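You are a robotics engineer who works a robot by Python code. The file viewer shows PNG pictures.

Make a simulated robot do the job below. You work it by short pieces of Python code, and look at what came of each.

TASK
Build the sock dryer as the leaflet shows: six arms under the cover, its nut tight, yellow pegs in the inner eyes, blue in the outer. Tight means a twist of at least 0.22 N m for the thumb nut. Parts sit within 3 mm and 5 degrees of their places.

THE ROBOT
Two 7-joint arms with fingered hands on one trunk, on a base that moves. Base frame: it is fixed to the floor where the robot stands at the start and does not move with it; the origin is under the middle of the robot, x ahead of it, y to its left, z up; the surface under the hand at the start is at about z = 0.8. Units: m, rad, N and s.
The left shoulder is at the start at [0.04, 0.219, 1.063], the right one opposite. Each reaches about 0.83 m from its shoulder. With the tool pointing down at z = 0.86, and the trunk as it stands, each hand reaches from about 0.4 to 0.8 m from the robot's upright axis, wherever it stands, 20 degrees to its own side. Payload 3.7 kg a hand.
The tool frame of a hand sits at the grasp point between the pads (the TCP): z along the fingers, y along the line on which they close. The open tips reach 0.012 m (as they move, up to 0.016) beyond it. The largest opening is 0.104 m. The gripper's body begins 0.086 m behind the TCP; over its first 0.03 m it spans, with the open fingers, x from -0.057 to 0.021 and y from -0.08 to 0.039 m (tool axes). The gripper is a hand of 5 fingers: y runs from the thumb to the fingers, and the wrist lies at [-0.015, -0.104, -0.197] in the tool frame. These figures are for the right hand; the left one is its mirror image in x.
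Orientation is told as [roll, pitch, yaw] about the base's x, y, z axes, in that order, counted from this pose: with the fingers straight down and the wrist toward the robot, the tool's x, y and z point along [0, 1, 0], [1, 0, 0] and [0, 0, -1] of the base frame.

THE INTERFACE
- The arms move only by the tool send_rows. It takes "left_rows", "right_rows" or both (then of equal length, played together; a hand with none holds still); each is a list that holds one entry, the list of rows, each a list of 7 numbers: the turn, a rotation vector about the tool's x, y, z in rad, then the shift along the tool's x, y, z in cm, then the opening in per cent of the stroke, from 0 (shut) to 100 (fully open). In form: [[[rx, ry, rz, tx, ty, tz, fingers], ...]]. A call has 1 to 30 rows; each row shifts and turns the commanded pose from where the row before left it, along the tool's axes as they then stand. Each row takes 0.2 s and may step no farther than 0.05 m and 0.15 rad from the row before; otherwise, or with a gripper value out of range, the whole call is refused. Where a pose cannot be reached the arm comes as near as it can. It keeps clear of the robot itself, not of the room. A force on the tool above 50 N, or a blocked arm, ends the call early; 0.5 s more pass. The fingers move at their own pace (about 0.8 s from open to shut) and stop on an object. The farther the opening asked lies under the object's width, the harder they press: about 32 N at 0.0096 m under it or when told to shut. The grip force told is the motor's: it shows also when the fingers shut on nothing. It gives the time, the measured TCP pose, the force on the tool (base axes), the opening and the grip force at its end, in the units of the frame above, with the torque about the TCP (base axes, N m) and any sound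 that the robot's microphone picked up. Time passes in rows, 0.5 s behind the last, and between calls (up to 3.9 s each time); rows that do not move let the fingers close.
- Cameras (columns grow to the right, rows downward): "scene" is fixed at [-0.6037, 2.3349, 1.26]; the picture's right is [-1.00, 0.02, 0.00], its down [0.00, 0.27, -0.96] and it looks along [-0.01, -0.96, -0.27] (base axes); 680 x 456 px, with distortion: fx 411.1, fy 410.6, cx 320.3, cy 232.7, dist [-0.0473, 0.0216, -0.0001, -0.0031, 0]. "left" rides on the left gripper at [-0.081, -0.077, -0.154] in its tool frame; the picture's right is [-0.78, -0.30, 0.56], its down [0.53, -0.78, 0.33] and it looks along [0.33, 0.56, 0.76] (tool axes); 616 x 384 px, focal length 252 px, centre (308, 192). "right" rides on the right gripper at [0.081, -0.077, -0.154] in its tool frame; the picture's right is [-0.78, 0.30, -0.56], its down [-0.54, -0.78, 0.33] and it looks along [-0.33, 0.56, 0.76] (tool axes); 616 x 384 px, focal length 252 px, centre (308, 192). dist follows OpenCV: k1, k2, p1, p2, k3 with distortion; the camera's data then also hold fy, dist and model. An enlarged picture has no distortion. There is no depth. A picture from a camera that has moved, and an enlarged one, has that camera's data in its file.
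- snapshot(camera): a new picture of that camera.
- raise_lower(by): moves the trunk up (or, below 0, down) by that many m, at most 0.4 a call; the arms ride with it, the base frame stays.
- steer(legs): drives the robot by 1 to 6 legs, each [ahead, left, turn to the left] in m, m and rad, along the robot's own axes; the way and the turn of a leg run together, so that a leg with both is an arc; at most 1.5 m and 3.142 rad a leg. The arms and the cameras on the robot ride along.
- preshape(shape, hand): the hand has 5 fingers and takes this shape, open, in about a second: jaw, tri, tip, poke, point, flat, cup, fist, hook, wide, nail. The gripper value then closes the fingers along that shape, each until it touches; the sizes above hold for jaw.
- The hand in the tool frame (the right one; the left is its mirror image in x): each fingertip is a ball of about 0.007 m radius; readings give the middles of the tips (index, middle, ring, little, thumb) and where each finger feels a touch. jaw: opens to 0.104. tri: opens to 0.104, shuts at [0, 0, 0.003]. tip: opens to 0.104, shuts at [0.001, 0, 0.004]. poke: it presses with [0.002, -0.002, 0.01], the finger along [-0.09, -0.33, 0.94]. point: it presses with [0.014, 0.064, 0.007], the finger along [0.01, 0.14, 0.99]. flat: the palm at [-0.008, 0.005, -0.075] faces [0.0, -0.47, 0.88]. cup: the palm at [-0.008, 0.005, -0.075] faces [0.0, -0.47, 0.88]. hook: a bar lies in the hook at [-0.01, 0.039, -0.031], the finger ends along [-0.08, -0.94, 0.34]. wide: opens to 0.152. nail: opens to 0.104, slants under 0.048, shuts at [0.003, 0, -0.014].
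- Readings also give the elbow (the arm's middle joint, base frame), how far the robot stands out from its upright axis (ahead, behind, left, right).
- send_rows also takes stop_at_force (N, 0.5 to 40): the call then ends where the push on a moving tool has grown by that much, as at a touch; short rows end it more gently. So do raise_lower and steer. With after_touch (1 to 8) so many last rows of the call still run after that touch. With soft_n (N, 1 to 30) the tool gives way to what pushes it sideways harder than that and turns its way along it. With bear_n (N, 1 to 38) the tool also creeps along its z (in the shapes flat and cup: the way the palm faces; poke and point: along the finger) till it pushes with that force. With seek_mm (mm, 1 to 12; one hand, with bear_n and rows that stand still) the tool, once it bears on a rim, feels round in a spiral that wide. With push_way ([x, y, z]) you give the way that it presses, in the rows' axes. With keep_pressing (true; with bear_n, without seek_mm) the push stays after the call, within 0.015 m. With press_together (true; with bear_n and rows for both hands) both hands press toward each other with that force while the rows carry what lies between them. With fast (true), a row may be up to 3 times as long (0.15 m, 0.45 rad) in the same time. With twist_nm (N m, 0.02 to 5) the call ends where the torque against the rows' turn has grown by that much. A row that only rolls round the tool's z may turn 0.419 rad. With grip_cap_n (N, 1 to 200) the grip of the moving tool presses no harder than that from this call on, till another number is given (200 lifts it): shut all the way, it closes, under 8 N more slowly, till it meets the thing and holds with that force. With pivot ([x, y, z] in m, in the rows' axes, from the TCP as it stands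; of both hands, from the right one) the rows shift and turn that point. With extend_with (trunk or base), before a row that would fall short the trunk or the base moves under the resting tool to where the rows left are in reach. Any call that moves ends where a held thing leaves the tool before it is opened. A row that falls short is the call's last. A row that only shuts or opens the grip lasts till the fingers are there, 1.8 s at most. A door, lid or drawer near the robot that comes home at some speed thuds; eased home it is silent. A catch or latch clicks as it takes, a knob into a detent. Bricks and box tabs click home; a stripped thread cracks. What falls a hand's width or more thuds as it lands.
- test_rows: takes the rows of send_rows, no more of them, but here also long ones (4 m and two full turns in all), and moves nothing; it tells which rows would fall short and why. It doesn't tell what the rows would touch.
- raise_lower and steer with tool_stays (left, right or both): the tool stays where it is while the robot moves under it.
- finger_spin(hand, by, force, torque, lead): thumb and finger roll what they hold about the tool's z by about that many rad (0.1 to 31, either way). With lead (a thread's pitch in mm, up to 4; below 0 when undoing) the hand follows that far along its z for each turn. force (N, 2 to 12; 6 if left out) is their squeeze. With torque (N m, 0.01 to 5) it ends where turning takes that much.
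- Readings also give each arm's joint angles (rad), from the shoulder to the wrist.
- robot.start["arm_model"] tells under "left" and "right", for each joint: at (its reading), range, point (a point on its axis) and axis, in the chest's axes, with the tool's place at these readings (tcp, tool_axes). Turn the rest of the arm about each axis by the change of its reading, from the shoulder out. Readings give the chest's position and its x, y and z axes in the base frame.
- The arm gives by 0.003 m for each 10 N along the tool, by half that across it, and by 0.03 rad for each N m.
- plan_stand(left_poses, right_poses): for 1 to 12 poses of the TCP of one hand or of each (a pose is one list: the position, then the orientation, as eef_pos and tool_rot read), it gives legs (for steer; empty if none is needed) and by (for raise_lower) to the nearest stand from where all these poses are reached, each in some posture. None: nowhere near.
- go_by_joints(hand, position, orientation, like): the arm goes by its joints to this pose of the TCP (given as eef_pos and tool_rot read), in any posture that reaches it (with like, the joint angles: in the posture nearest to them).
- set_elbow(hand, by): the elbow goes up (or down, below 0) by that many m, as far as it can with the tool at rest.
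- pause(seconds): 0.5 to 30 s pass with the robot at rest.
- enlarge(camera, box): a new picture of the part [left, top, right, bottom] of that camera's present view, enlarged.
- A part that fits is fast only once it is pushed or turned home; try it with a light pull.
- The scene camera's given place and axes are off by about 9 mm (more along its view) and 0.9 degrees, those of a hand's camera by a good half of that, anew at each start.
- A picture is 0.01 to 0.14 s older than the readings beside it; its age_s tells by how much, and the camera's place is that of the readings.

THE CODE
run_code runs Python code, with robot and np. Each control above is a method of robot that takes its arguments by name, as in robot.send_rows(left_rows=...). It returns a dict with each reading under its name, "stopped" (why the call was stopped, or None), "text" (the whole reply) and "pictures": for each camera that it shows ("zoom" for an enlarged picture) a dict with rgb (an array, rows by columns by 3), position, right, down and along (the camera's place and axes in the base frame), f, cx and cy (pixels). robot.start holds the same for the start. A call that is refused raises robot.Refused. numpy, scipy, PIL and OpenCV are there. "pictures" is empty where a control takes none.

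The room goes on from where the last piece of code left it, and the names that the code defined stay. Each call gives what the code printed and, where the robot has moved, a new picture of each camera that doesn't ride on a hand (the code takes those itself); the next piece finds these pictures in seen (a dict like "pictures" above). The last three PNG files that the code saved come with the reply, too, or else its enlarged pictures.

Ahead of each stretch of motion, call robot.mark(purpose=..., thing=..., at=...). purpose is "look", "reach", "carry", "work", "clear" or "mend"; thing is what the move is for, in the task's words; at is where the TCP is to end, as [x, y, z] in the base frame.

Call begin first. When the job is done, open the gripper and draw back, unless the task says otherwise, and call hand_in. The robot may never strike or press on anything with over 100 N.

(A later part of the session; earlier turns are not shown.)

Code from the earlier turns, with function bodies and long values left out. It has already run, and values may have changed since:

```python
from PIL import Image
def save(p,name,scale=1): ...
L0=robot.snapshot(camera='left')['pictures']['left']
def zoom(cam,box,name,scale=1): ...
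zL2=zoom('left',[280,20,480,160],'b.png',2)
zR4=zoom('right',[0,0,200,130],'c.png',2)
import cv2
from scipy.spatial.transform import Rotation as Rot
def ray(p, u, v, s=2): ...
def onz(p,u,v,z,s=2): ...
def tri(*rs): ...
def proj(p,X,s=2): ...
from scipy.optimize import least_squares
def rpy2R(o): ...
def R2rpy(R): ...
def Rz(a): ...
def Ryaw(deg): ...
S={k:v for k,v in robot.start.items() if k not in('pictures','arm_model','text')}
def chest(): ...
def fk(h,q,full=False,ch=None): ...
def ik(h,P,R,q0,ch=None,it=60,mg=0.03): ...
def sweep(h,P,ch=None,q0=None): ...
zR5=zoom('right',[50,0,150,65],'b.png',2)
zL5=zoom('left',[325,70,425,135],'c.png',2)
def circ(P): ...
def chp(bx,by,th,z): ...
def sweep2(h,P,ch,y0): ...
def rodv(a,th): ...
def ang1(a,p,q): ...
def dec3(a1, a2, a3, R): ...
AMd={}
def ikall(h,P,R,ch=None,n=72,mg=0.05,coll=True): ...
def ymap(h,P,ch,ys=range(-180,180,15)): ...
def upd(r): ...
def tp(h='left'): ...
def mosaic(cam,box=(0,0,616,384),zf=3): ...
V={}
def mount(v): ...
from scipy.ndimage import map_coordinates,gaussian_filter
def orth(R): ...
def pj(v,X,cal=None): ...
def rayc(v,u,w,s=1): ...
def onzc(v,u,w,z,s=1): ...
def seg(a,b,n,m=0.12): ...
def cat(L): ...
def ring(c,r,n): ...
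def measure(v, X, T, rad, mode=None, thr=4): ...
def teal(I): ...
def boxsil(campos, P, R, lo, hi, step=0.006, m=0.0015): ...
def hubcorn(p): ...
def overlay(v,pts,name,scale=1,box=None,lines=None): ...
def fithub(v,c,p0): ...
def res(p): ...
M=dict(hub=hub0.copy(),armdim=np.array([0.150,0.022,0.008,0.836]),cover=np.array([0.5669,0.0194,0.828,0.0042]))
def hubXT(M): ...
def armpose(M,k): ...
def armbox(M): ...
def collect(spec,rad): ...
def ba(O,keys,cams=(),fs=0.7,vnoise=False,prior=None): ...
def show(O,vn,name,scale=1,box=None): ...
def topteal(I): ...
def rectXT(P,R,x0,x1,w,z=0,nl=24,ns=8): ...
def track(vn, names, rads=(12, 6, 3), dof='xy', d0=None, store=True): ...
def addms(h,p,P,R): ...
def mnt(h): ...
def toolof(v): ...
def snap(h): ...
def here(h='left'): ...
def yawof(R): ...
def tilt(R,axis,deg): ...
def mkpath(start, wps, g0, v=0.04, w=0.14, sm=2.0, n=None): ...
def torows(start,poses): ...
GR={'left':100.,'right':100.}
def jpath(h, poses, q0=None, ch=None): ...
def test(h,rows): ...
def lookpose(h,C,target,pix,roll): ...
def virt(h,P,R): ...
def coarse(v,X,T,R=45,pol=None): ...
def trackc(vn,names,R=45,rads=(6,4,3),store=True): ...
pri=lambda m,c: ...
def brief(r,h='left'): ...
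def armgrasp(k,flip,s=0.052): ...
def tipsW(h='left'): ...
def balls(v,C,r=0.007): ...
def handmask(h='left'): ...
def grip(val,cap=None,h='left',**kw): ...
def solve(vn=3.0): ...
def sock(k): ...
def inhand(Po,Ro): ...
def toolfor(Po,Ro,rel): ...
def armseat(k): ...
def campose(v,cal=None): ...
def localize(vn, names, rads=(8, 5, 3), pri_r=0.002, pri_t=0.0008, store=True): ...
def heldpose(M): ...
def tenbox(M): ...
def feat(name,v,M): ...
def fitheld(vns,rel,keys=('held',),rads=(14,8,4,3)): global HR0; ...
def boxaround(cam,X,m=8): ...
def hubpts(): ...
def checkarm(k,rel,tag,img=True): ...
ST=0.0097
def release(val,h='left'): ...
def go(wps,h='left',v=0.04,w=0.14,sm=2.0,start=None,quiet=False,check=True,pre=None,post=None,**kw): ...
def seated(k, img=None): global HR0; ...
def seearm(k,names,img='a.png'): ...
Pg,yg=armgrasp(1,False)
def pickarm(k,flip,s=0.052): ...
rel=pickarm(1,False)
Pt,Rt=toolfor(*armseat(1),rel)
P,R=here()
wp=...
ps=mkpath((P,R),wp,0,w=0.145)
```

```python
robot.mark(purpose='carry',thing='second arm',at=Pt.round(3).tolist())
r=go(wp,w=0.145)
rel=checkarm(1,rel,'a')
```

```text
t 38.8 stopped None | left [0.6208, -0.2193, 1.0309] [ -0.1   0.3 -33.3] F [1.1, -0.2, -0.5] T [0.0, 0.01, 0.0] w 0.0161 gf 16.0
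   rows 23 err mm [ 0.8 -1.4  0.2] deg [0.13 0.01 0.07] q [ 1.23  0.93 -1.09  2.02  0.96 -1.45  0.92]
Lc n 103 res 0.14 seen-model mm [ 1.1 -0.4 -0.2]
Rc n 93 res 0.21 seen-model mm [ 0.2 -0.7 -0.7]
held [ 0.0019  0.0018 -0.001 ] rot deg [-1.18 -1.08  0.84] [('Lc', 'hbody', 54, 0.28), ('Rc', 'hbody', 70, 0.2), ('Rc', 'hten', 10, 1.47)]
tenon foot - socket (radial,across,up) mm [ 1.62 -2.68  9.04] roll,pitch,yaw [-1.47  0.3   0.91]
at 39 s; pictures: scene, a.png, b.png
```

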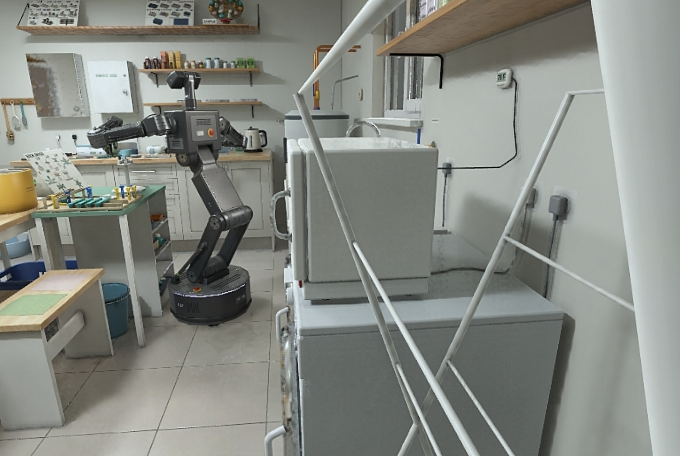

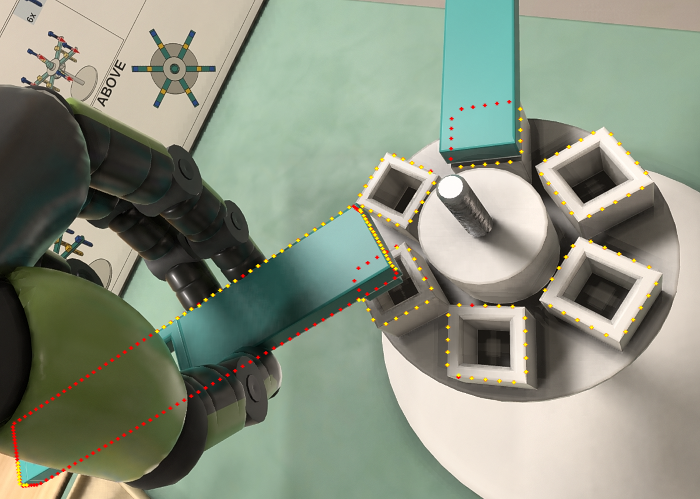

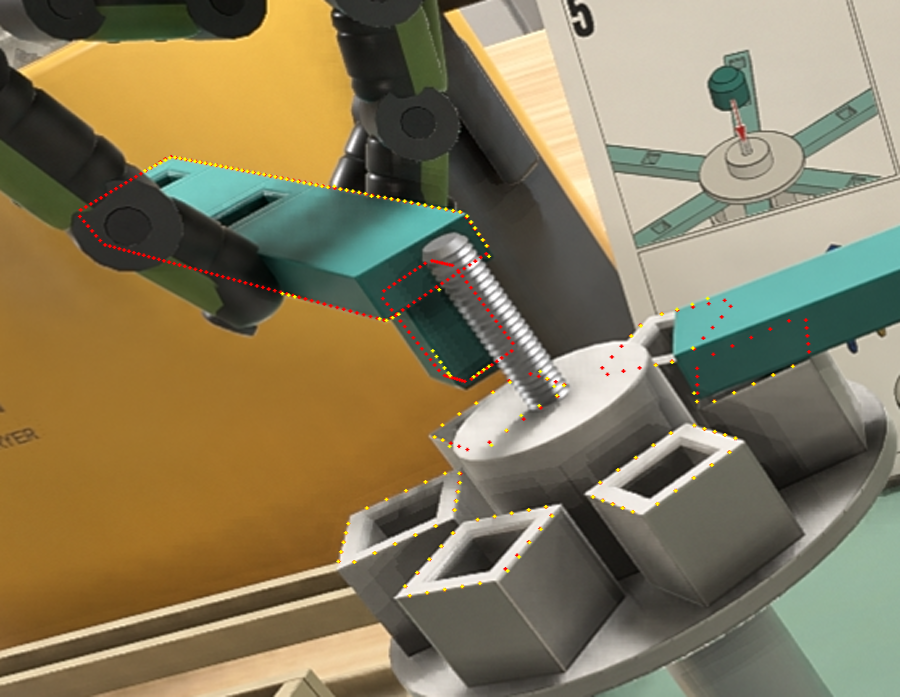

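```python
def teal(I):
    return np.clip(((np.minimum(I[...,1],I[...,2]*1.08)-I[...,0])/(I[...,1]+8)-0.17)/0.15,0,1)*(I[...,2]<I[...,1]*1.3)
M['ten']=np.array([0.010,0.006,0.018])
O=fitheld(['Lc','Rc'],rel,('held',),(10,6,4));
v=V['Rc'];u=pj(v,heldpose(M)[0])[0];show(O,'Rc','a.png',4,(u[0]-110,u[1]-60,u[0]+110,u[1]+150))
v=V['Lc'];u=pj(v,heldpose(M)[0])[0];show(O,'Lc','b.png',3,(u[0]-150,u[1]-110,u[0]+110,u[1]+150))
Po,Ro=heldpose(M);c,ph=sock(1);Rs=Rz(ph);print((Rs.T@(Po+Ro@[0.010,0,-0.026]-c)*1000).round(2),np.degrees(Rot.from_matrix(Rs.T@Ro).as_rotvec()).round(2))
print(V['Rc']['rgb'][int(pj(V['Rc'],Po+Ro@[0.005,0,-0.02])[0][1]),int(pj(V['Rc'],Po+Ro@[0.005,0,-0.02])[0][0])])
```

```text
held [-0.      0.0001 -0.0005] rot deg [-1.66 -2.58 -0.  ] [('Lc', 'hbody', 64, 0.43), ('Lc', 'hten', 16, 0.09), ('Rc', 'hbody', 72, 0.16), ('Rc', 'hten', 18, 2.91)]
[ 2.01 -4.    8.64] [-4.54  0.28  0.9 ]
[31 45 41]
at 39 s; pictures: a.png, b.png
```

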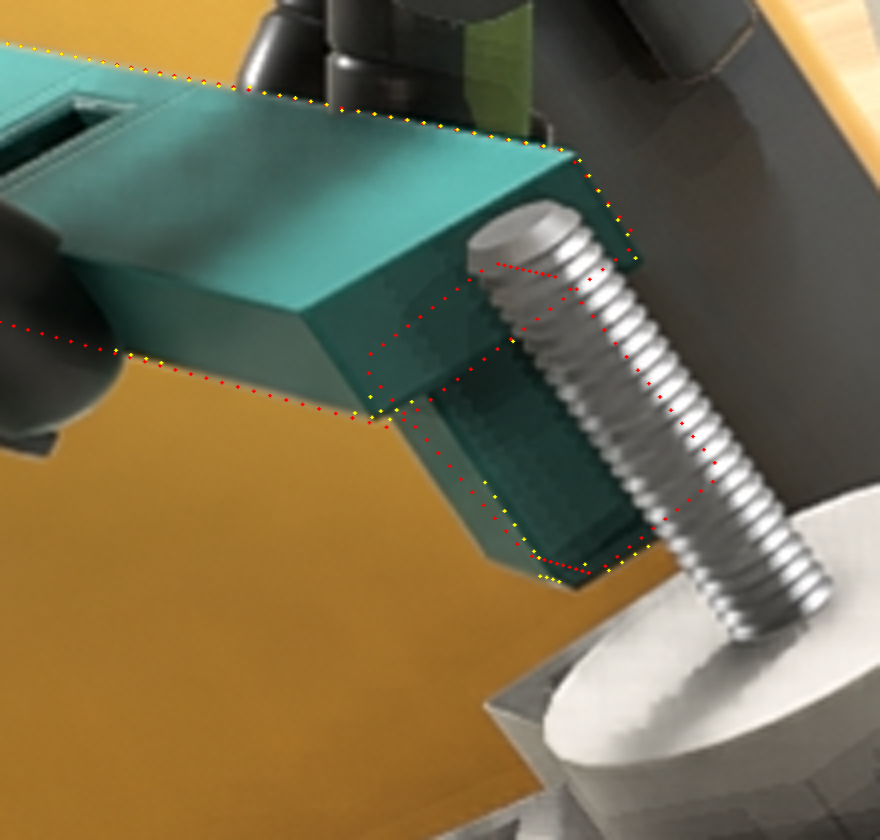

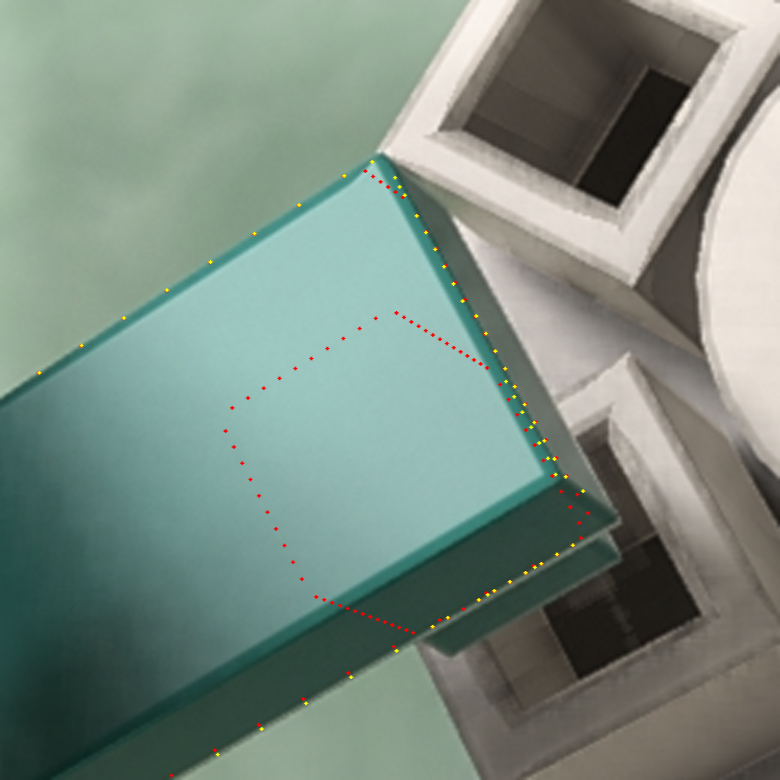

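```python
uR=pj(V['Rc'],heldpose(M)[0])[0];oR=np.array([int(uR[0]-110),int(uR[1]-60)]);uL=pj(V['Lc'],heldpose(M)[0])[0];oL=np.array([int(max(0,uL[0]-150)),int(max(0,uL[1]-110))])
cl=[('Rc',oR+np.array(u)/4,x) for u,x in[((303,309),(0,.011,0)),((576,153),(0,-.011,0)),((374,421),(0,.011,-.008)),((641,265),(0,-.011,-.008))]]+[('Lc',oL+np.array(u)/3,x) for u,x in[((383,152),(0,-.011,0)),((560,478),(0,.011,0)),((618,522),(0,.011,-.008))]]
Po,Ro=heldpose(M)
for vn in('Lc','Rc'):   # the far end from the outline fit
    for y in(-.011,.011):cl.append((vn,pj(V[vn],Po+Ro@[.15,y,0])[0],(.15,y,0)))
def res(x):
    P,R=heldpose({'held':x});return np.concatenate([pj(V[vn],P+R@np.array(X))[0]-u for vn,u,X in cl])
s=least_squares(res,M['held'],x_scale=1e-3);print(s.fun.round(1));M['held']=s.x;Po,Ro=heldpose(M)
print((Rs.T@(Po+Ro@[0.010,0,-0.026]-c)*1000).round(2),np.degrees(Rot.from_matrix(Rs.T@Ro).as_rotvec()).round(2))
def loc(vn,u):
    o,d=rayc(V[vn],*u);return Ro.T@(o-Po),Ro.T@d
print('tenon corner',tri(loc('Rc',oR+np.array((555,560))/4),loc('Lc',oL+np.array((618,563))/3)),tri(loc('Rc',oR+np.array((488,558))/4),loc('Lc',oL+np.array((452,657))/3)))
o,d=loc('Rc',oR+np.array((577,589))/4)
for x in(0.004,0.005,0.006):print(o+d*(x-o[0])/d[0])
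```

```text
[ 0.9  3.  -0.3  0.   1.1 -1.   0.2 -4.1 -1.2  0.5  1.4  2.2 -0.9 -0.9  4.6 -0.9 -1.7 -0.   0.6  1.  -3.2 -3.1]
[ 0.61 -1.99  9.34] [-0.1   0.33  1.04]
tenon corner (array([ 0.004 ,  0.0066, -0.0244]), array([0.0006, 0.0006])) (array([ 0.0157,  0.0068, -0.0253]), array([0.0001, 0.0001]))
[ 0.004   0.006  -0.0269]
[ 0.005   0.0057 -0.0272]
[ 0.006   0.0054 -0.0275]
at 39 s; pictures: none, as the robot has not moved
```

```python
from scipy.ndimage import gaussian_filter1d
def boxedges(campos,P,R,lo,hi,step=0.003,m=0.001,skip=None):
    c=R.T@(campos-P);lo=np.array(lo);hi=np.array(hi);U=[];T=[];Sl=[]
    for k in range(3):
        i,j=(k+1)%3,(k+2)%3
        for a in(0,1):
            for b in(0,1):
                fa=c[i]>hi[i] if a else c[i]<lo[i];fb=c[j]>hi[j] if b else c[j]<lo[j]
                if not(fa or fb):continue
                Lk=hi[k]-lo[k];n=max(3,int(Lk/step)) if Lk>0.035 else max(3,int(Lk/(step/2.2)))
                u=np.zeros((n,3));u[:,i]=a;u[:,j]=b;u[:,k]=np.linspace(m/Lk,1-m/Lk,n)
                if skip and skip(k,u[0]):continue
                x=lo+u[0]*(hi-lo);t=np.zeros(3);t[k]=1;out=np.zeros(3);out[i]=2*a-1;out[j]=2*b-1
                if np.cross(t,c-x)@out<0:t=-t
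                U.append(u);T.append(np.tile(t,(n,1)));Sl.append(np.full(n,fa!=fb))
    return np.concatenate(U),np.concatenate(T),np.concatenate(Sl)
def hidden(X,c,lo,hi):
    d=c-X;d=np.where(np.abs(d)<1e-9,1e-9,d);t1=(np.array(lo)+2e-4-X)/d;t2=(np.array(hi)-2e-4-X)/d
    tn=np.minimum(t1,t2).max(1);tf=np.maximum(t1,t2).min(1);return (tf>np.maximum(tn,0))&(tn<1)
def greenish(I):return (I[...,1]>I[...,0]*1.08+3)&(I[...,2]>I[...,0]*1.0)&(I[...,2]<I[...,1]*1.3)
def arm_samples(v,P,R):
    cp=campose(v)[0];c=R.T@(cp-P);lo,hi=np.array([0,-.011,-.008]),np.array([.15,.011,0]);l2,h2=np.array([.004,-.006,-.0245]),np.array([.016,.006,-.008])
    U,T,Sl=boxedges(cp,P,R,lo,hi);X=lo+U*(hi-lo)
    low=(c[2]+0.02)/np.linalg.norm(c)<0.6
    U2,T2,S2=boxedges(cp,P,R,l2,h2,skip=lambda k,u:k!=2 and (u[2]==1 or low));X2=l2+U2*(h2-l2);ok=~hidden(X2,c,lo-5e-4,hi+[5e-4,5e-4,0])
    return np.r_[X,X2[ok]],np.r_[T,T2[ok]]
def profiles(v,X,T,rad,inside=None):
    u=pj(v,X);t=pj(v,X+T*1e-4)-u;t/=np.linalg.norm(t,axis=1)[:,None];n=np.c_[-t[:,1],t[:,0]]
    if 'sm' not in v:v['sm']=gaussian_filter(v['rgb'].astype(np.float32),(0.7,0.7,0))
    H,W=v['rgb'].shape[:2];s=np.arange(-rad,rad+.01,0.5);a=np.arange(-2,3)*1.5
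    G=u[:,None,None]+n[:,None,None]*s[None,:,None,None]+t[:,None,None]*a[None,None,:,None]-0.5
    I5=np.stack([map_coordinates(v['sm'][...,c],[G[...,1],G[...,0]],order=1,mode='nearest') for c in range(3)],-1);I=I5.mean(2)
    Lg=np.log(I+25)*100;g=np.zeros(I.shape[:2]);g[:,1:-1]=np.linalg.norm(Lg[:,2:]-Lg[:,:-2],axis=2)
    gt=np.linalg.norm(np.log(I5[:,:,-1]+25)-np.log(I5[:,:,0]+25),axis=2)*100/6
    pk=np.zeros_like(g,bool);pk[:,1:-1]=(g[:,1:-1]>=g[:,:-2])&(g[:,1:-1]>g[:,2:])
    w=np.tanh(np.clip(g-2.0*gt-1.5,0,None)/7)*pk
    if inside is not None:
        ins=inside(I);i2=np.zeros_like(ins);i2[:,5:]|=ins[:,:-5];i2[:,8:]|=ins[:,:-8];w=w*i2
    Gc=G[:,:,2];w*=(Gc[...,0]>4)&(Gc[...,0]<W-5)&(Gc[...,1]>4)&(Gc[...,1]<H-5)
    den=np.roll(g,1,1)-2*g+np.roll(g,-1,1);sub=s[None]+0.25*(np.roll(g,1,1)-np.roll(g,-1,1))/np.where(np.abs(den)<1e-6,-1,den)
    return u,n,s,w,sub
def spread(w,sig):
    from scipy.ndimage import grey_dilation
    k=np.arange(-int(6*sig)-1,int(6*sig)+2)*0.5
    return np.exp(grey_dilation(np.log(w+1e-3),structure=(-0.5*(k/sig)**2)[None]))
def fitpose(views,P0,R0_,samples,inside,sig,rad=28,seed=0,piv=None,extra=None):
    # 6-dof pose of a rigid model: global search on edge profiles, then least squares. sig: prior in the object's axes
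    sig=np.array(sig,float);rng=np.random.default_rng(seed);piv=np.zeros(3) if piv is None else np.array(piv,float)
    def pose(x):
        R=R0_@Rot.from_rotvec(x[3:]).as_matrix();return P0+R0_@(piv+x[:3])-R@piv,R
    x=np.zeros(6)
    def prep(x,rad):
        P,R=pose(x);D=[]
        for v in views:
            Xl,Tl=samples(v,P,R);u,n,s,w,sub=profiles(v,P+Xl@R.T,Tl@R.T,rad,inside);J=np.zeros((len(u),6))
            for i in range(6):
                e=np.zeros(6);e[i]=1e-5;P2,R2=pose(x+e);J[:,i]=((pj(v,P2+Xl@R2.T)-u)*n).sum(1)/1e-5
            D.append((v,Xl,u,n,s,w,sub,J))
        return D
    D=prep(x,rad);w=np.concatenate([d[5] for d in D]);J=np.concatenate([d[7] for d in D]);s=D[0][4];idx=np.arange(len(w))
    def score(Xs,W):
        k=np.rint((Xs@J.T-s[0])/0.5).astype(int);ok=(k>=0)&(k<len(s));return (W[idx[None],k.clip(0,len(s)-1)]*ok).sum(1)-1.0*((Xs/sig)**2).sum(1)
    Xs=rng.normal(size=(6000,6))*sig;Cn=np.linalg.inv(J.T@J/len(J)+np.diag(1/sig**2)*4);Ln=np.linalg.cholesky(Cn)
    for sg in(5,4,3,2.5,2,1.5,1.2,1,0.8):
        W=spread(w,sg);sc=score(Xs,W);top=Xs[np.argsort(-sc)[:120]];Xs=np.r_[top,top[rng.integers(0,120,2500)]+rng.normal(size=(2500,6))@Ln.T*sg*0.35]
    x=Xs[score(Xs,W).argmax()]
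    for it,r_ in enumerate((3,2.5,2)):
        D=prep(x,8);A=[];b=[];out=[]
        for v,Xl,u,n,s,w,sub,J in D:
            sc=w*np.exp(-0.5*(s/r_*1.5)**2)*(np.abs(s)<=r_);i=sc.argmax(1);rr=np.arange(len(u));ok=sc[rr,i]>0.05;o=sub[rr,i]
            wt=np.sqrt(w[rr,i]/(1+(o/1.0)**2))[ok];A.append(J[ok]*wt[:,None]);b.append(o[ok]*wt);out.append((v,Xl,(u+n*o[:,None])[ok],o[ok]))
        A=np.concatenate(A);b=np.concatenate(b);H=A.T@A+np.diag(1/sig**2);x=x+np.linalg.solve(H,A.T@b-x/sig**2)
    P,R=pose(x);print('   fit d mm',(x[:3]*1000).round(1),'deg',np.degrees(x[3:]).round(1),[(len(o[3]),len(o[1]),float(np.median(np.abs(o[3])).round(2)) if len(o[3]) else None) for o in out])
    return P,R,out
def showfit(out,P,R,name,size=620,pad=40,focus=None):
    ims=[]
    for v,Xl,m,o in out:
        u=pj(v,P+Xl@R.T);f=u if focus is None else pj(v,P+np.array(focus)@R.T);H,W=v['rgb'].shape[:2]
        lo=np.clip(f.min(0)-pad,0,[W-20,H-20]);hi=np.clip(f.max(0)+pad,lo+20,[W,H]);sc=size/max(hi-lo)
        overlay(v,[u,m] if len(m) else [u],'tmp.bmp',sc,(*lo,*hi));im=Image.new('RGB',(size,size));im.paste(Image.open('tmp.bmp'));ims.append(np.array(im))
    Image.fromarray(np.concatenate(ims,1)).save(name)
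ST=0.010
def checkarm(k,rel,new=True):
    P,R=here();Po=P+R@rel[0];Ro=R@rel[1];X=np.r_[hubpts(),[Po,Po+Ro@[0.15,0.01,0],Po+Ro@[0.15,-0.01,-0.01]]]
    if new:V['Lc']=mosaic('left',boxaround('left',X),4);V['Rc']=mosaic('right',boxaround('right',X),6)
    localize('Lc',['hub'],(12,7,4,3));localize('Rc',['hub'],(6,4,3))
    Po,Ro,out=fitpose([V['Lc'],V['Rc']],Po,Ro,arm_samples,greenish,[.002,.002,.0015,.035,.025,.02],piv=[0.05,0,0])
    c,ph=sock(k);Rs=Rz(ph)
    print('tenon foot - socket (radial,across,up) mm',(Rs.T@(Po+Ro@[ST,0,-0.027]-c)*1000).round(2),'roll,pitch,yaw',np.degrees(Rot.from_matrix(Rs.T@Ro).as_rotvec()).round(2))
    showfit(out,Po,Ro,'a.png',focus=[[0,.011,0],[0,-.011,0],[.04,.011,0],[.04,-.011,0],[.01,0,-.035]])
    return inhand(Po,Ro)
rel=checkarm(1,rel,new=False)
```

```text
Lc n 103 res 0.14 seen-model mm [ 1.1 -0.4 -0.2]
Rc n 92 res 0.2 seen-model mm [ 0.2 -0.7 -0.7]
   fit d mm [-1.6  0.1  0.7] deg [ 3.4 -0.1  0. ] [(120, 226, 0.39), (137, 243, 0.35)]
tenon foot - socket (radial,across,up) mm [ 0.34 -0.99  8.72] roll,pitch,yaw [1.94 0.2  0.91]
at 39 s; pictures: a.png
```

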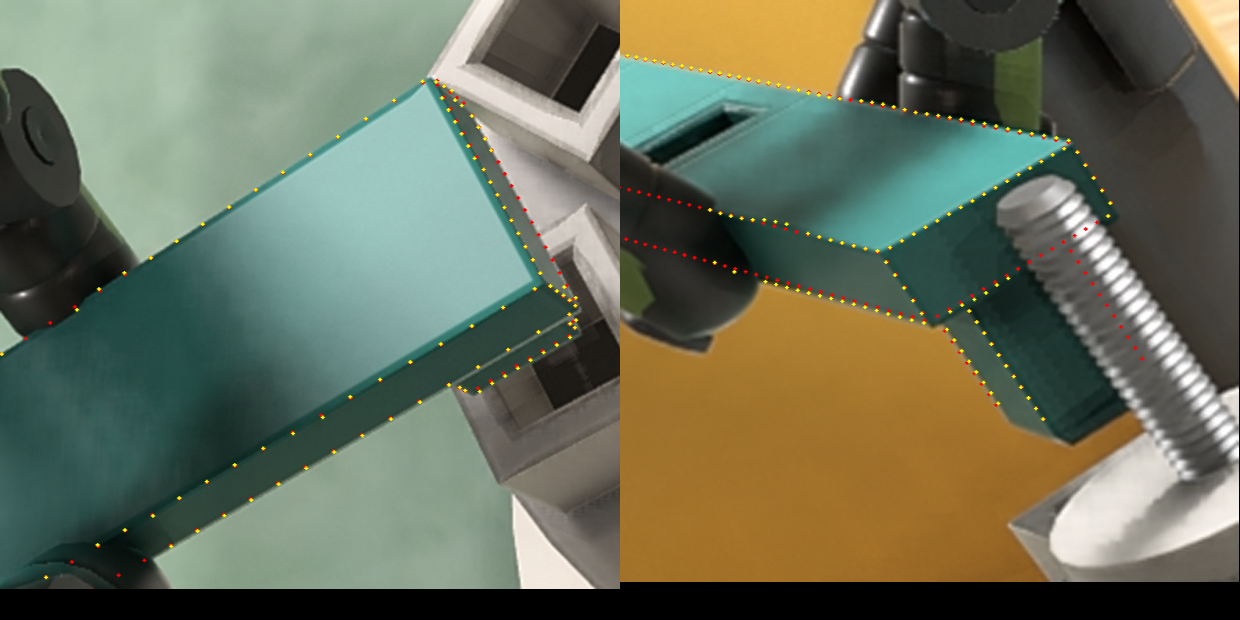

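```python
def insertarm(k,rel):
    Pt,Rt=toolfor(*armseat(k),rel);assert np.linalg.norm(here()[0]-Pt)<0.045
    r=go([(Pt+[0,0,0.0225],Rt,None,0.004),(Pt+[0,0,-0.0003],Rt,None)],v=0.005,sm=1,stop_at_force=6)
    P,R=here();print('   height over seat mm',round((P[2]-Pt[2])*1000,1));return P[2]-Pt[2]
d=insertarm(1,rel)
rel2=checkarm(1,rel)
```

```text
t 40.7 stopped None | left [0.6199, -0.2176, 1.0024] [  0.2  -1.4 -34.3] F [0.9, -0.9, -0.7] T [-0.02, -0.01, 0.04] w 0.0161 gf 16.1
   rows 7 err mm [ 1.2  0.7 -0.1] deg [ 0.03  0.02 -0.13] q [ 1.16  0.96 -1.11  2.05  0.87 -1.37  0.94]
   height over seat mm -0.4
Lc n 58 res 0.52 seen-model mm [-0.9 -0.3 -0.8]
Rc n 92 res 0.23 seen-model mm [ 0.2 -0.7 -0.8]
   fit d mm [ 2.1 -2.4 -0.6] deg [1.4 1.4 0.3] [(93, 228, 0.25), (29, 243, 0.24)]
tenon foot - socket (radial,across,up) mm [  2.71  -2.35 -19.01] roll,pitch,yaw [1.47 1.34 0.13]
at 41 s; pictures: scene, a.png
```

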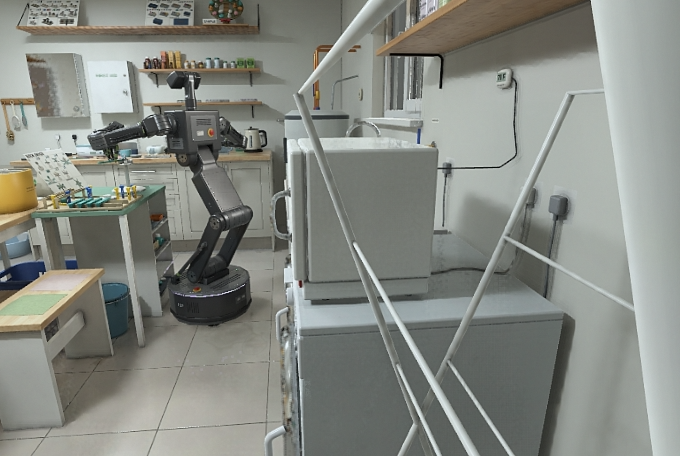

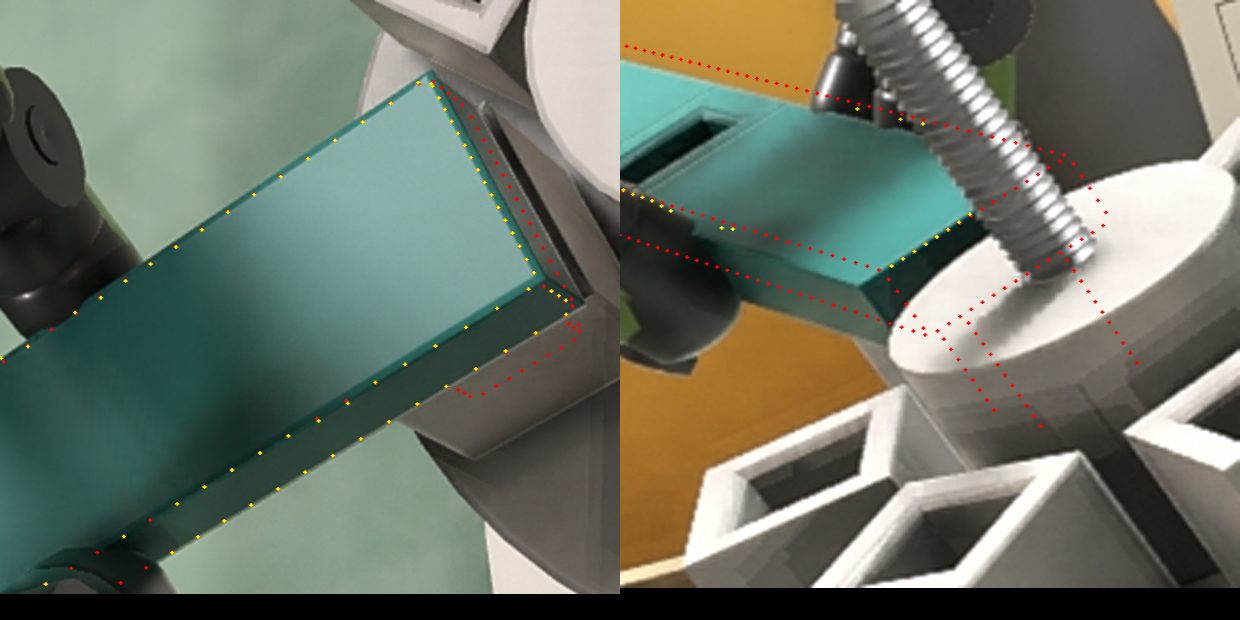

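```python
qp=[0.78,1.7,-1.51,1.72,1.92,-1.4,-2.67]
def carrywps(P,y0,Pt,y1,ztop=1.07,hover=0.028,mid=(0.56,0.0)):
    d=y1-y0
    return [(P+[0,0,0.035],Ryaw(y0),None,0.02),(P+[0.01,-0.01,0.13],Ryaw(y0+0.12*d),None),((*mid,ztop),Ryaw(y0+0.55*d),None),(np.r_[Pt[:2],ztop],Ryaw(y1),None),(Pt+[0,0,hover],Ryaw(y1),None,0.025)]
for a,k,y1 in[(2,3,86.7),(2,3,-273.3),(3,3,86.7),(3,3,-273.3),(3,-2,-213.3),(4,-2,-213.3),(4,2,26.7),(5,2,26.7),(4,0,-93.3),(5,0,-93.3)]:
    Pg,yg=armgrasp(a,False);q0,e=ik('left',Pg,Ryaw(yg),qp)
    Po,Ro=armseat(k);Pt=Po+Ro@[0.052,0,0];ps=mkpath((Pg,Ryaw(yg)),carrywps(Pg,yg,Pt,y1,hover=0),0)
    q,c=jpath('left',ps,q0);print(a,k,y1,round(e,4),q0.round(2),len(ps),np.round(c,1),None if q is None else q[-1].round(2))
```

```text
2 3 86.7 0.0 [ 0.81  1.59 -1.46  1.52  1.93 -1.51 -2.73] 40 0 None
2 3 -273.3 0.0 [ 0.81  1.59 -1.46  1.52  1.93 -1.51 -2.73] 22 0 None
3 3 86.7 0.0 [ 0.85  1.47 -1.41  1.3   1.9  -1.63 -2.8 ] 40 3 None
3 3 -273.3 0.0 [ 0.85  1.47 -1.41  1.3   1.9  -1.63 -2.8 ] 22 15 None
3 -2 -213.3 0.0 [ 0.85  1.47 -1.41  1.3   1.9  -1.63 -2.8 ] 24 15 None
4 -2 -213.3 0.0 [ 0.91  1.32 -1.37  1.03  1.83 -1.74 -2.9 ] 24 6.4 [ 1.81 -0.07 -2.38  0.72  2.69 -1.84 -2.64]
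4 2 26.7 0.0 [ 0.91  1.32 -1.37  1.03  1.83 -1.74 -2.9 ] 32 9.4 [ 1.99  0.51 -2.1   2.07  1.35 -1.63  2.48]
5 2 26.7 0.0123 [ 0.82  1.16 -1.02  0.78  1.57 -1.89 -2.97] 32 0 None
4 0 -93.3 0.0 [ 0.91  1.32 -1.37  1.03  1.83 -1.74 -2.9 ] 23 5.4 [ 1.15  0.66 -0.9   1.39  1.49 -1.33 -0.55]
5 0 -93.3 0.0123 [ 0.82  1.16 -1.02  0.78  1.57 -1.89 -2.97] 23 0 None
at 41 s; pictures: none, as the robot has not moved
```

```python
Pg,yg=armgrasp(2,False);q0,e=ik('left',Pg,Ryaw(yg),qp)
Q,E,Mg=ikall('left',Pg,Ryaw(yg),n=90,mg=-0.01,coll=False);i=np.abs(Q-q0).max(1).argmin();print(len(Q),Q[i],E[i],Mg[i])
print(S['chest position'],S['chest axes'])
cp,cR=chest();print(cR.T@(E[i]-cp),cR.T@(Pg+Ryaw(yg)@AMd['left']['w']-cp))
print([np.abs(fk('left',q)[0]-Pg).max().round(4) for q in Q[::10]])
```

```text
100 [-0.0584  1.5987 -0.6084  1.52    1.9485 -1.4914 -2.7414] [0.3953 0.2858 1.2097] 0.26061374684281624
[0.0798, -0.1516, 1.2124] [[0.8657, -0.5006, -0.0017], [0.5006, 0.8657, 0.0004], [0.0013, -0.0012, 1.0]]
[ 0.0542  0.5366 -0.0028] [ 0.2836  0.576  -0.1816]
[np.float64(0.0), np.float64(0.0), np.float64(0.0001), np.float64(0.0001), np.float64(0.0), np.float64(0.0), np.float64(0.0), np.float64(0.0001), np.float64(0.0001), np.float64(0.0001)]
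at 41 s; pictures: none, as the robot has not moved
```

```python
def jpath(h,poses,q0=None,ch=None):
    prev=np.array([S[h+'_joint angles'] if q0 is None else q0]);pE=fk(h,prev[0],True,ch)[2][3][None];cost=np.zeros(1);back=[];Qs=[]
    for i,(p,r,g) in enumerate(poses):
        Q,E,Mg=ikall(h,p,r,ch,n=120,mg=-0.01)
        if len(Q)==0:return None,i
        D=np.abs(Q[:,None]-prev[None]);dE=np.linalg.norm(E[:,None]-pE[None],axis=2);sing=np.abs(Q[:,1]-1.571)<0.2
        D[sing,:,0]*=0.25;D[sing,:,2]*=0.25
        C=cost[None]+(D**2).sum(2)*3+(dE*10)**2+1e3*((D.max(2)>0.5)|(dE>0.09))
        b=C.argmin(1);cost=C.min(1)+np.clip(0.35-Mg,0,None)**2*3;back.append(b);Qs.append(Q);prev=Q;pE=E
        if cost.min()>1e3:return None,i
    j=cost.argmin();out=[]
    for b,Q in zip(back[::-1],Qs[::-1]):out.append(Q[j]);j=b[j]
    return np.array(out[::-1]),cost.min()
def margin(h,q):rg=AMd[h]['rg'];return np.minimum(q-rg[:,0],rg[:,1]-q).min().round(2)
for a,k,y1 in[(2,3,86.7),(2,3,-273.3),(3,3,86.7),(3,3,-273.3),(2,-2,-213.3),(3,-2,-213.3),(4,-2,-213.3),(3,2,26.7),(4,2,26.7),(4,0,-93.3)]:
    Pg,yg=armgrasp(a,False);q0,e=ik('left',Pg,Ryaw(yg),qp)
    Po,Ro=armseat(k);Pt=Po+Ro@[0.052,0,0];ps=mkpath((Pg,Ryaw(yg)),carrywps(Pg,yg,Pt,y1,hover=0),0)
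    q,c=jpath('left',ps,q0);print(a,k,y1,round(e,4),len(ps),np.round(c,1),None if q is None else (q[-1].round(2),margin('left',q)))
for a in(2,3,4,5):
    Pg,yg=armgrasp(a,True);P,R=here();ps=mkpath((P,R),[(P+[0,0,0.07],R,None),(Pg+[0,-0.02,0.12],Ryaw(yg),None),(Pg,Ryaw(yg),None)],0);q,c=jpath('left',ps);print('flip',a,c,None if q is None else (q[-1].round(2),margin('left',q)))
```

```text
2 3 86.7 0.0 40 12.5 (array([ 2.17, -0.1 , -2.52,  1.49,  2.4 , -1.49,  2.97]), np.float64(0.03))
2 3 -273.3 0.0 22 15 None
3 3 86.7 0.0 40 13.0 (array([ 2.17, -0.1 , -2.52,  1.49,  2.4 , -1.49,  2.97]), np.float64(0.03))
3 3 -273.3 0.0 22 15 None
2 -2 -213.3 0.0 24 15 None
3 -2 -213.3 0.0 24 15 None
4 -2 -213.3 0.0 24 6.8 (array([ 1.8 , -0.07, -2.36,  0.72,  2.67, -1.84, -2.64]), np.float64(0.06))
3 2 26.7 0.0 32 8.3 (array([ 1.98,  0.52, -2.09,  2.07,  1.34, -1.65,  2.48]), np.float64(0.09))
4 2 26.7 0.0 32 9.7 (array([ 1.98,  0.52, -2.09,  2.07,  1.34, -1.65,  2.48]), np.float64(0.09))
4 0 -93.3 0.0 23 4.0 (array([ 1.65,  0.76, -1.75,  1.39,  2.02, -0.91, -0.63]), np.float64(0.1))
flip 2 5.775249389186259 (array([ 1.69,  2.3 , -2.32,  2.15,  0.48, -0.62,  1.03]), np.float64(0.02))
flip 3 3.874513507837262 (array([ 1.7 ,  2.15, -2.3 ,  2.04,  0.55, -0.61,  1.06]), np.float64(0.12))
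flip 4 2.9391922987999175 (array([ 1.64,  1.99, -2.26,  1.9 ,  0.62, -0.56,  1.12]), np.float64(0.22))
flip 5 2.4964664117928255 (array([-0.75,  0.94,  0.65,  1.75,  0.79, -0.87,  0.51]), np.float64(0.31))
at 41 s; pictures: none, as the robot has not moved
```

```python
def crop(v,X,name,half=(130,90),scale=3):
    u=pj(v,X)[0];H,W=v['rgb'].shape[:2];x0=int(np.clip(u[0]-half[0],0,W-2*half[0]));y0=int(np.clip(u[1]-half[1],0,H-2*half[1]))
    c={k:v[k] for k in('position','right','down','along','cam')};
    if 'fix' in v:c['fix']=v['fix'];c['frozen']=True
    c.update(f=v['f']*scale,cx=(v['cx']-x0)*scale,cy=(v['cy']-y0)*scale,rgb=cv2.resize(v['rgb'][y0:y0+2*half[1],x0:x0+2*half[0]],None,fx=scale,fy=scale,interpolation=cv2.INTER_CUBIC))
    if name:save(c,name)
    return c
cA=crop(V['R1'],[0.78,0.06,0.83],'a.png',(190,130),3)
cB=crop(V['L1'],[0.78,0.06,0.83],'b.png',(190,130),3)
save(V['L2b'],'c.png',1.1)
```

```text
at 41 s; pictures: a.png, b.png, c.png
```

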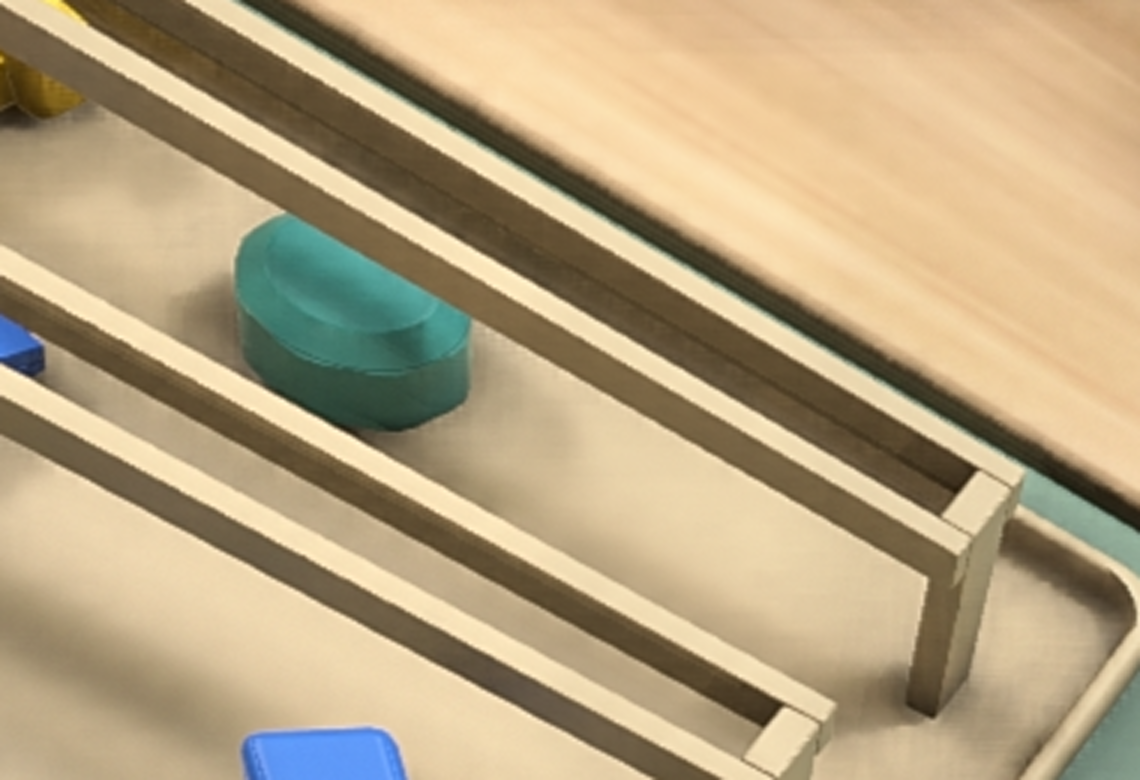

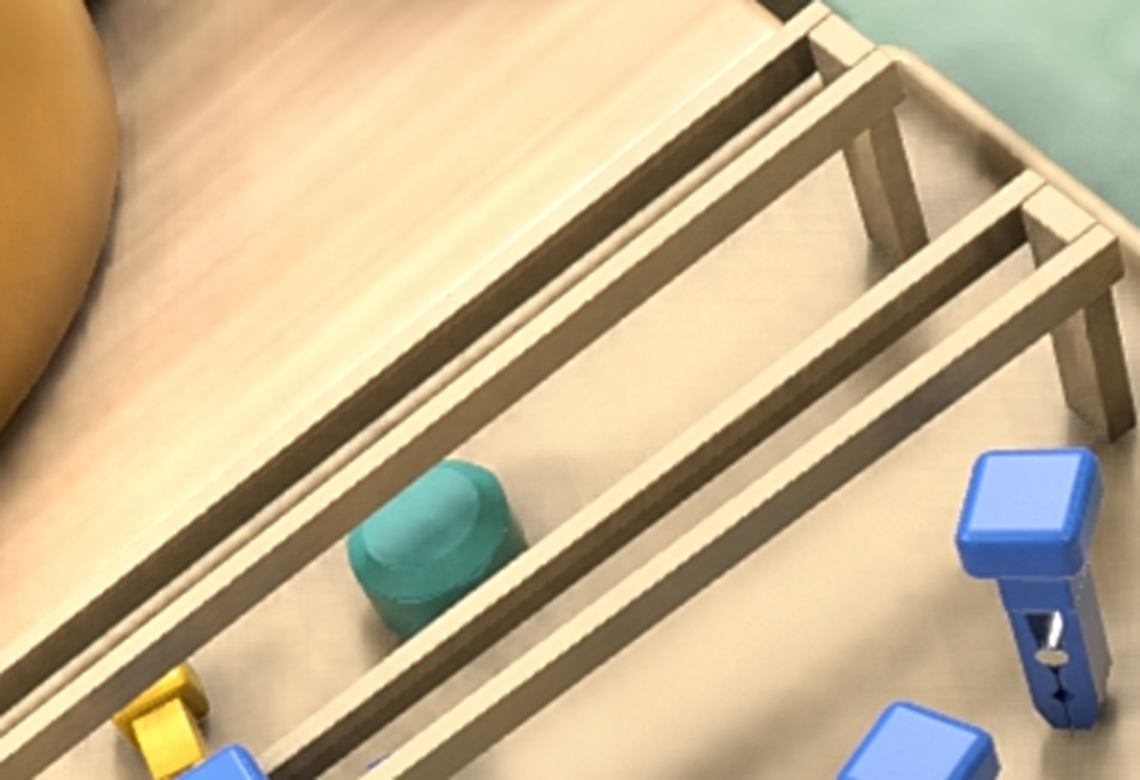

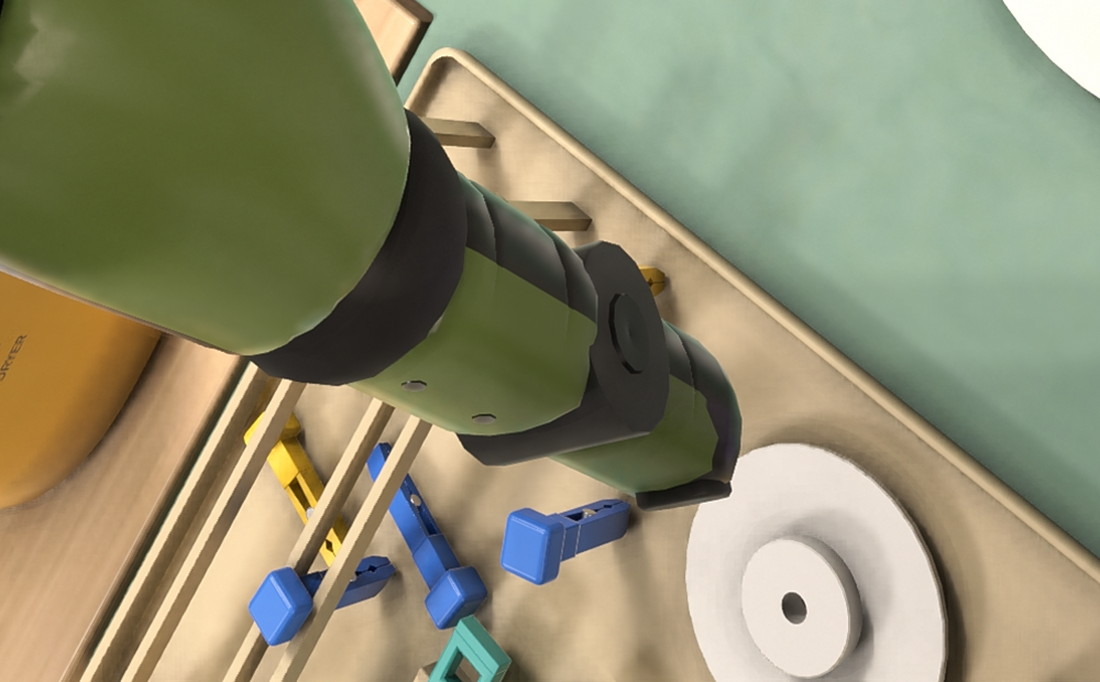

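```python
TA=np.radians(4.37);RT=Rz(TA)
def tr(x):return (RT.T@np.array(x)).round(4)
def T2(*a):
    x,e=tri(*a);return tr(x),e.round(4)
print('rack2 top rear-right corner',T2(rayc(cA,1022,470),rayc(cB,817,2)))
print('rack2 top front-right corner',T2(rayc(cA,957,556),rayc(cB,896,62)))
print('rack2 bottom front-right',T2(rayc(cA,953,586),rayc(cB,905,95)))
print('rack1 rear-right',T2(rayc(cA,835,706),rayc(cB,1031,170)))
print('rack2 foot',T2(rayc(cA,935,716),rayc(V['L2b'],493,145,1.1)))
print('tray corner top',T2(rayc(cA,1130,580),rayc(V['L2b'],443,52,1.1)),T2(rayc(cA,1130,580),rayc(cB,893,50)))
print('nut top',T2(rayc(zR5,712,440,2),rayc(zL5,592,203,2)), tri(rayc(zR5,712,440,2),rayc(zL5,592,203,2)))
for z in(0.812,0.816):print('rim',z,[tr(onzc(cA,*u,z)) for u in[(1030,508),(1110,557),(1025,524),(1100,568)]],[tr(onzc(cB,*u,z)) for u in[(400,418),(700,170)]])
for z in(0.8755,):print('racks',[tr(onzc(cB,*u,z)) for u in[(0,657),(0,738),(0,757),(235,778),(390,778),(1113,237)]])
print('nut foot',[tr(onzc(cA,*u,0.806)) for u in[(405,431),(462,407),(355,431),(243,362)]])
print('blue slot',tri(rayc(zL5,308,492,2),rayc(V['L2b'],274,607,1.1)),'blueA',tri(rayc(zL2,833,447,2),rayc(V['L2b'],524,547,1.1),rayc(zR4,318,437,2)))
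```

```text
rack2 top rear-right corner (array([ 0.7917, -0.069 ,  0.8668]), array([0.0003, 0.0003]))
rack2 top front-right corner (array([ 0.7696, -0.0695,  0.8663]), array([0.0003, 0.0003]))
rack2 bottom front-right (array([ 0.7699, -0.0697,  0.8563]), array([0.0004, 0.0004]))
rack1 rear-right (array([ 0.7321, -0.0694,  0.8661]), array([0.0001, 0.0001]))
rack2 foot (array([ 0.7631, -0.0734,  0.8239]), array([0.0009, 0.0009]))
tray corner top (array([ 0.844 , -0.076 ,  0.7716]), array([0.0018, 0.0018])) (array([ 0.8077, -0.0859,  0.8245]), array([0.003, 0.003]))
nut top (array([0.7835, 0.0361, 0.8262]), array([0.0003, 0.0003])) (array([0.7785, 0.0957, 0.8262]), array([0.0003, 0.0003]))
rim 0.812 [array([ 0.8223, -0.0618,  0.812 ]), array([ 0.8218, -0.0777,  0.812 ]), array([ 0.8184, -0.0628,  0.812 ]), array([ 0.8184, -0.0775,  0.812 ])] [array([0.8181, 0.0242, 0.812 ]), array([ 0.8203, -0.0505,  0.812 ])]
rim 0.816 [array([ 0.8196, -0.0626,  0.816 ]), array([ 0.8192, -0.0785,  0.816 ]), array([ 0.8158, -0.0637,  0.816 ]), array([ 0.8158, -0.0783,  0.816 ])] [array([0.8149, 0.0248, 0.816 ]), array([ 0.8172, -0.0493,  0.816 ])]
racks [array([0.7839, 0.1187, 0.8755]), array([0.7677, 0.1281, 0.8755]), array([0.764 , 0.1303, 0.8755]), array([0.7254, 0.0982, 0.8755]), array([0.7046, 0.0773, 0.8755]), array([ 0.7043, -0.0657,  0.8755])]
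nut foot [array([0.7728, 0.0223, 0.806 ]), array([0.7829, 0.0187, 0.806 ]), array([0.7679, 0.0276, 0.806 ]), array([0.7692, 0.0463, 0.806 ])]
blue slot (array([0.7115, 0.1573, 0.8783]), array([0.0006, 0.0006])) blueA (array([0.6429, 0.0623, 0.8748]), array([0.0011, 0.0002, 0.0009]))
at 41 s; pictures: none, as the robot has not moved
```

```python
sR_=snap('right');save(sR_,'a.png',2)
dR=mosaic('right',(70,85,200,195),6);save(dR,'a.png',1.3)
dS=mosaic('scene',(-10,150,70,225),6);save(dS,'b.png',2)
L0['cam']='left'
```

```text
at 41 s; pictures: a.png, b.png
```

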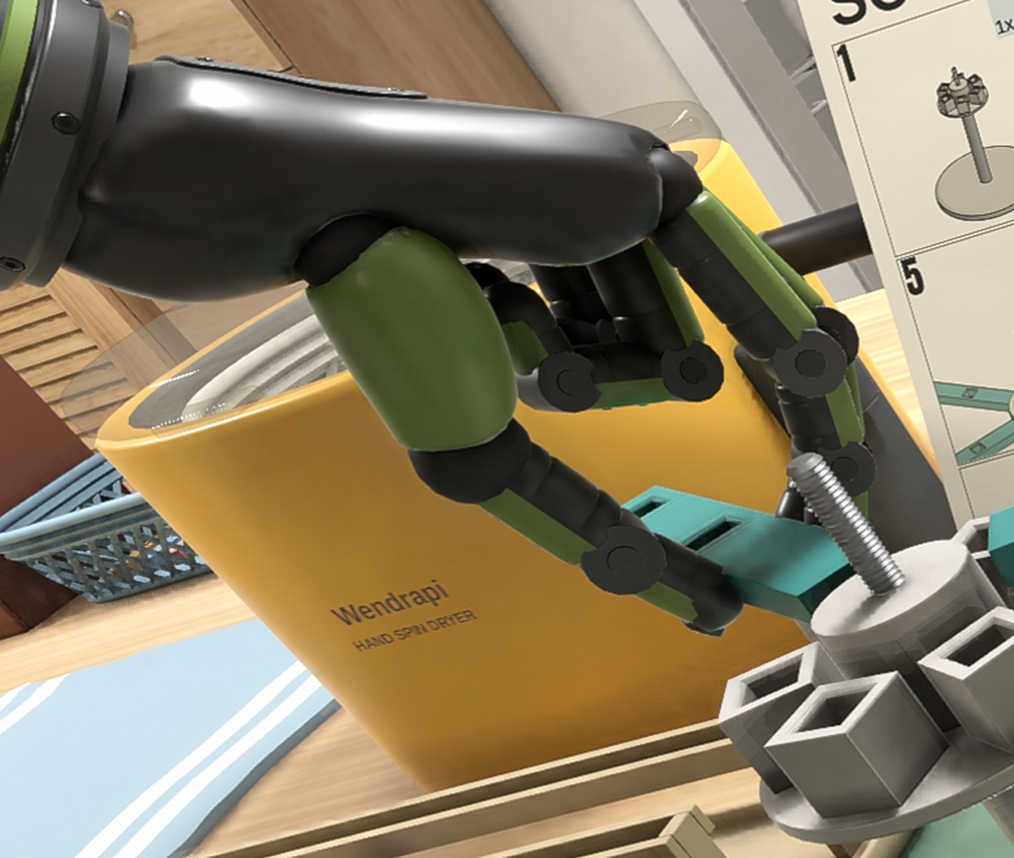

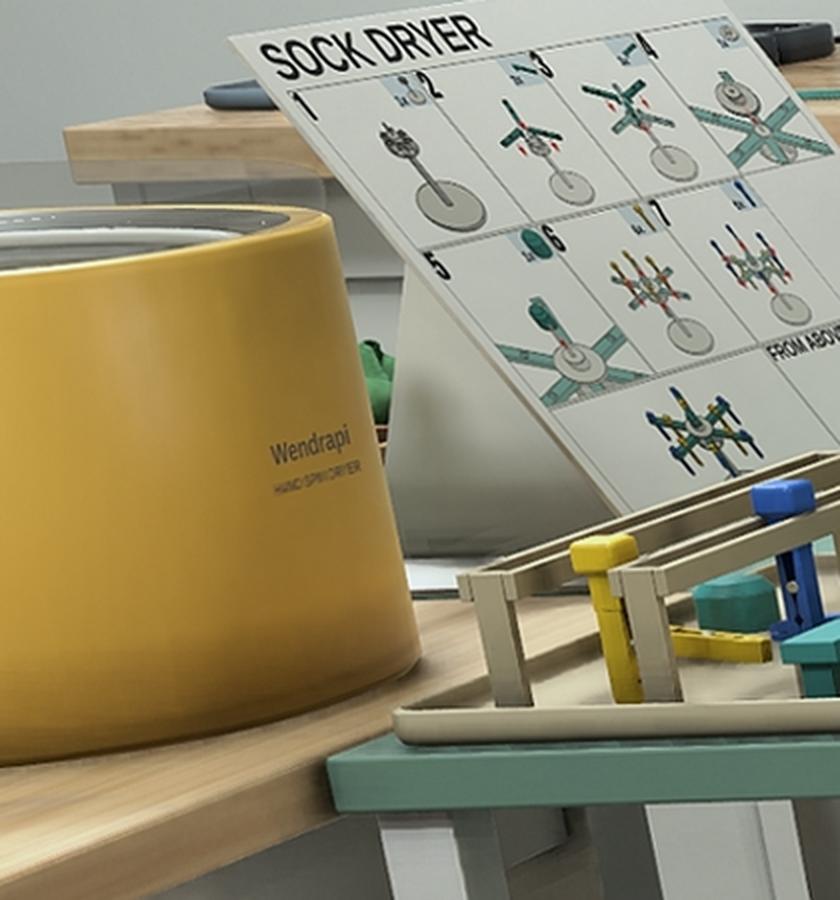

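```python
print(tri(rayc(dR,437,583,1.3),rayc(zL2,187,230,2)),tri(rayc(dR,333,610,1.3),rayc(zL2,82,331,2)))
for z in(0.79,0.80):print(z,circ([onzc(L0,*u,z,2) for u in[(545,236),(570,240),(610,225),(650,190),(680,155),(693,118)]]))
for z in(0.99,1.0,1.01):print(z,circ([onzc(L0,*u,z,2) for u in[(418,100),(428,128),(470,125),(520,95),(560,50),(585,5)]]),[onzc(dR,*u,z,1.3).round(3) for u in[(100,440),(720,143)]])
```

```text
(array([0.8804, 0.1827, 0.9098]), array([0.0003, 0.0003])) (array([0.8773, 0.2374, 0.9102]), array([0.0001, 0.0001]))
0.79 (array([1.0405, 0.2202]), np.float64(0.14995938578751034), array([-0.0008,  0.0015,  0.0007, -0.0037,  0.0026, -0.0003]))
0.8 (array([1.025 , 0.2184]), np.float64(0.14647448499688268), array([-0.0008,  0.0015,  0.0007, -0.0036,  0.0025, -0.0003]))
0.99 (array([1.0293, 0.2144]), np.float64(0.14259487273685303), array([ 0.0029, -0.0027, -0.0043,  0.0048,  0.0033, -0.0043])) [array([0.927, 0.337, 0.99 ]), array([1.137, 0.14 , 0.99 ])]
1.0 (array([1.0007, 0.2112]), np.float64(0.13640348845201167), array([ 0.0028, -0.0026, -0.0041,  0.0046,  0.0031, -0.0041])) [array([0.887, 0.283, 1.   ]), array([1.084, 0.097, 1.   ])]
1.01 (array([0.9721, 0.2079]), np.float64(0.13021210416717507), array([ 0.0026, -0.0025, -0.0039,  0.0044,  0.003 , -0.0039])) [array([0.846, 0.229, 1.01 ]), array([1.031, 0.055, 1.01 ])]
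at 41 s; pictures: none, as the robot has not moved
```

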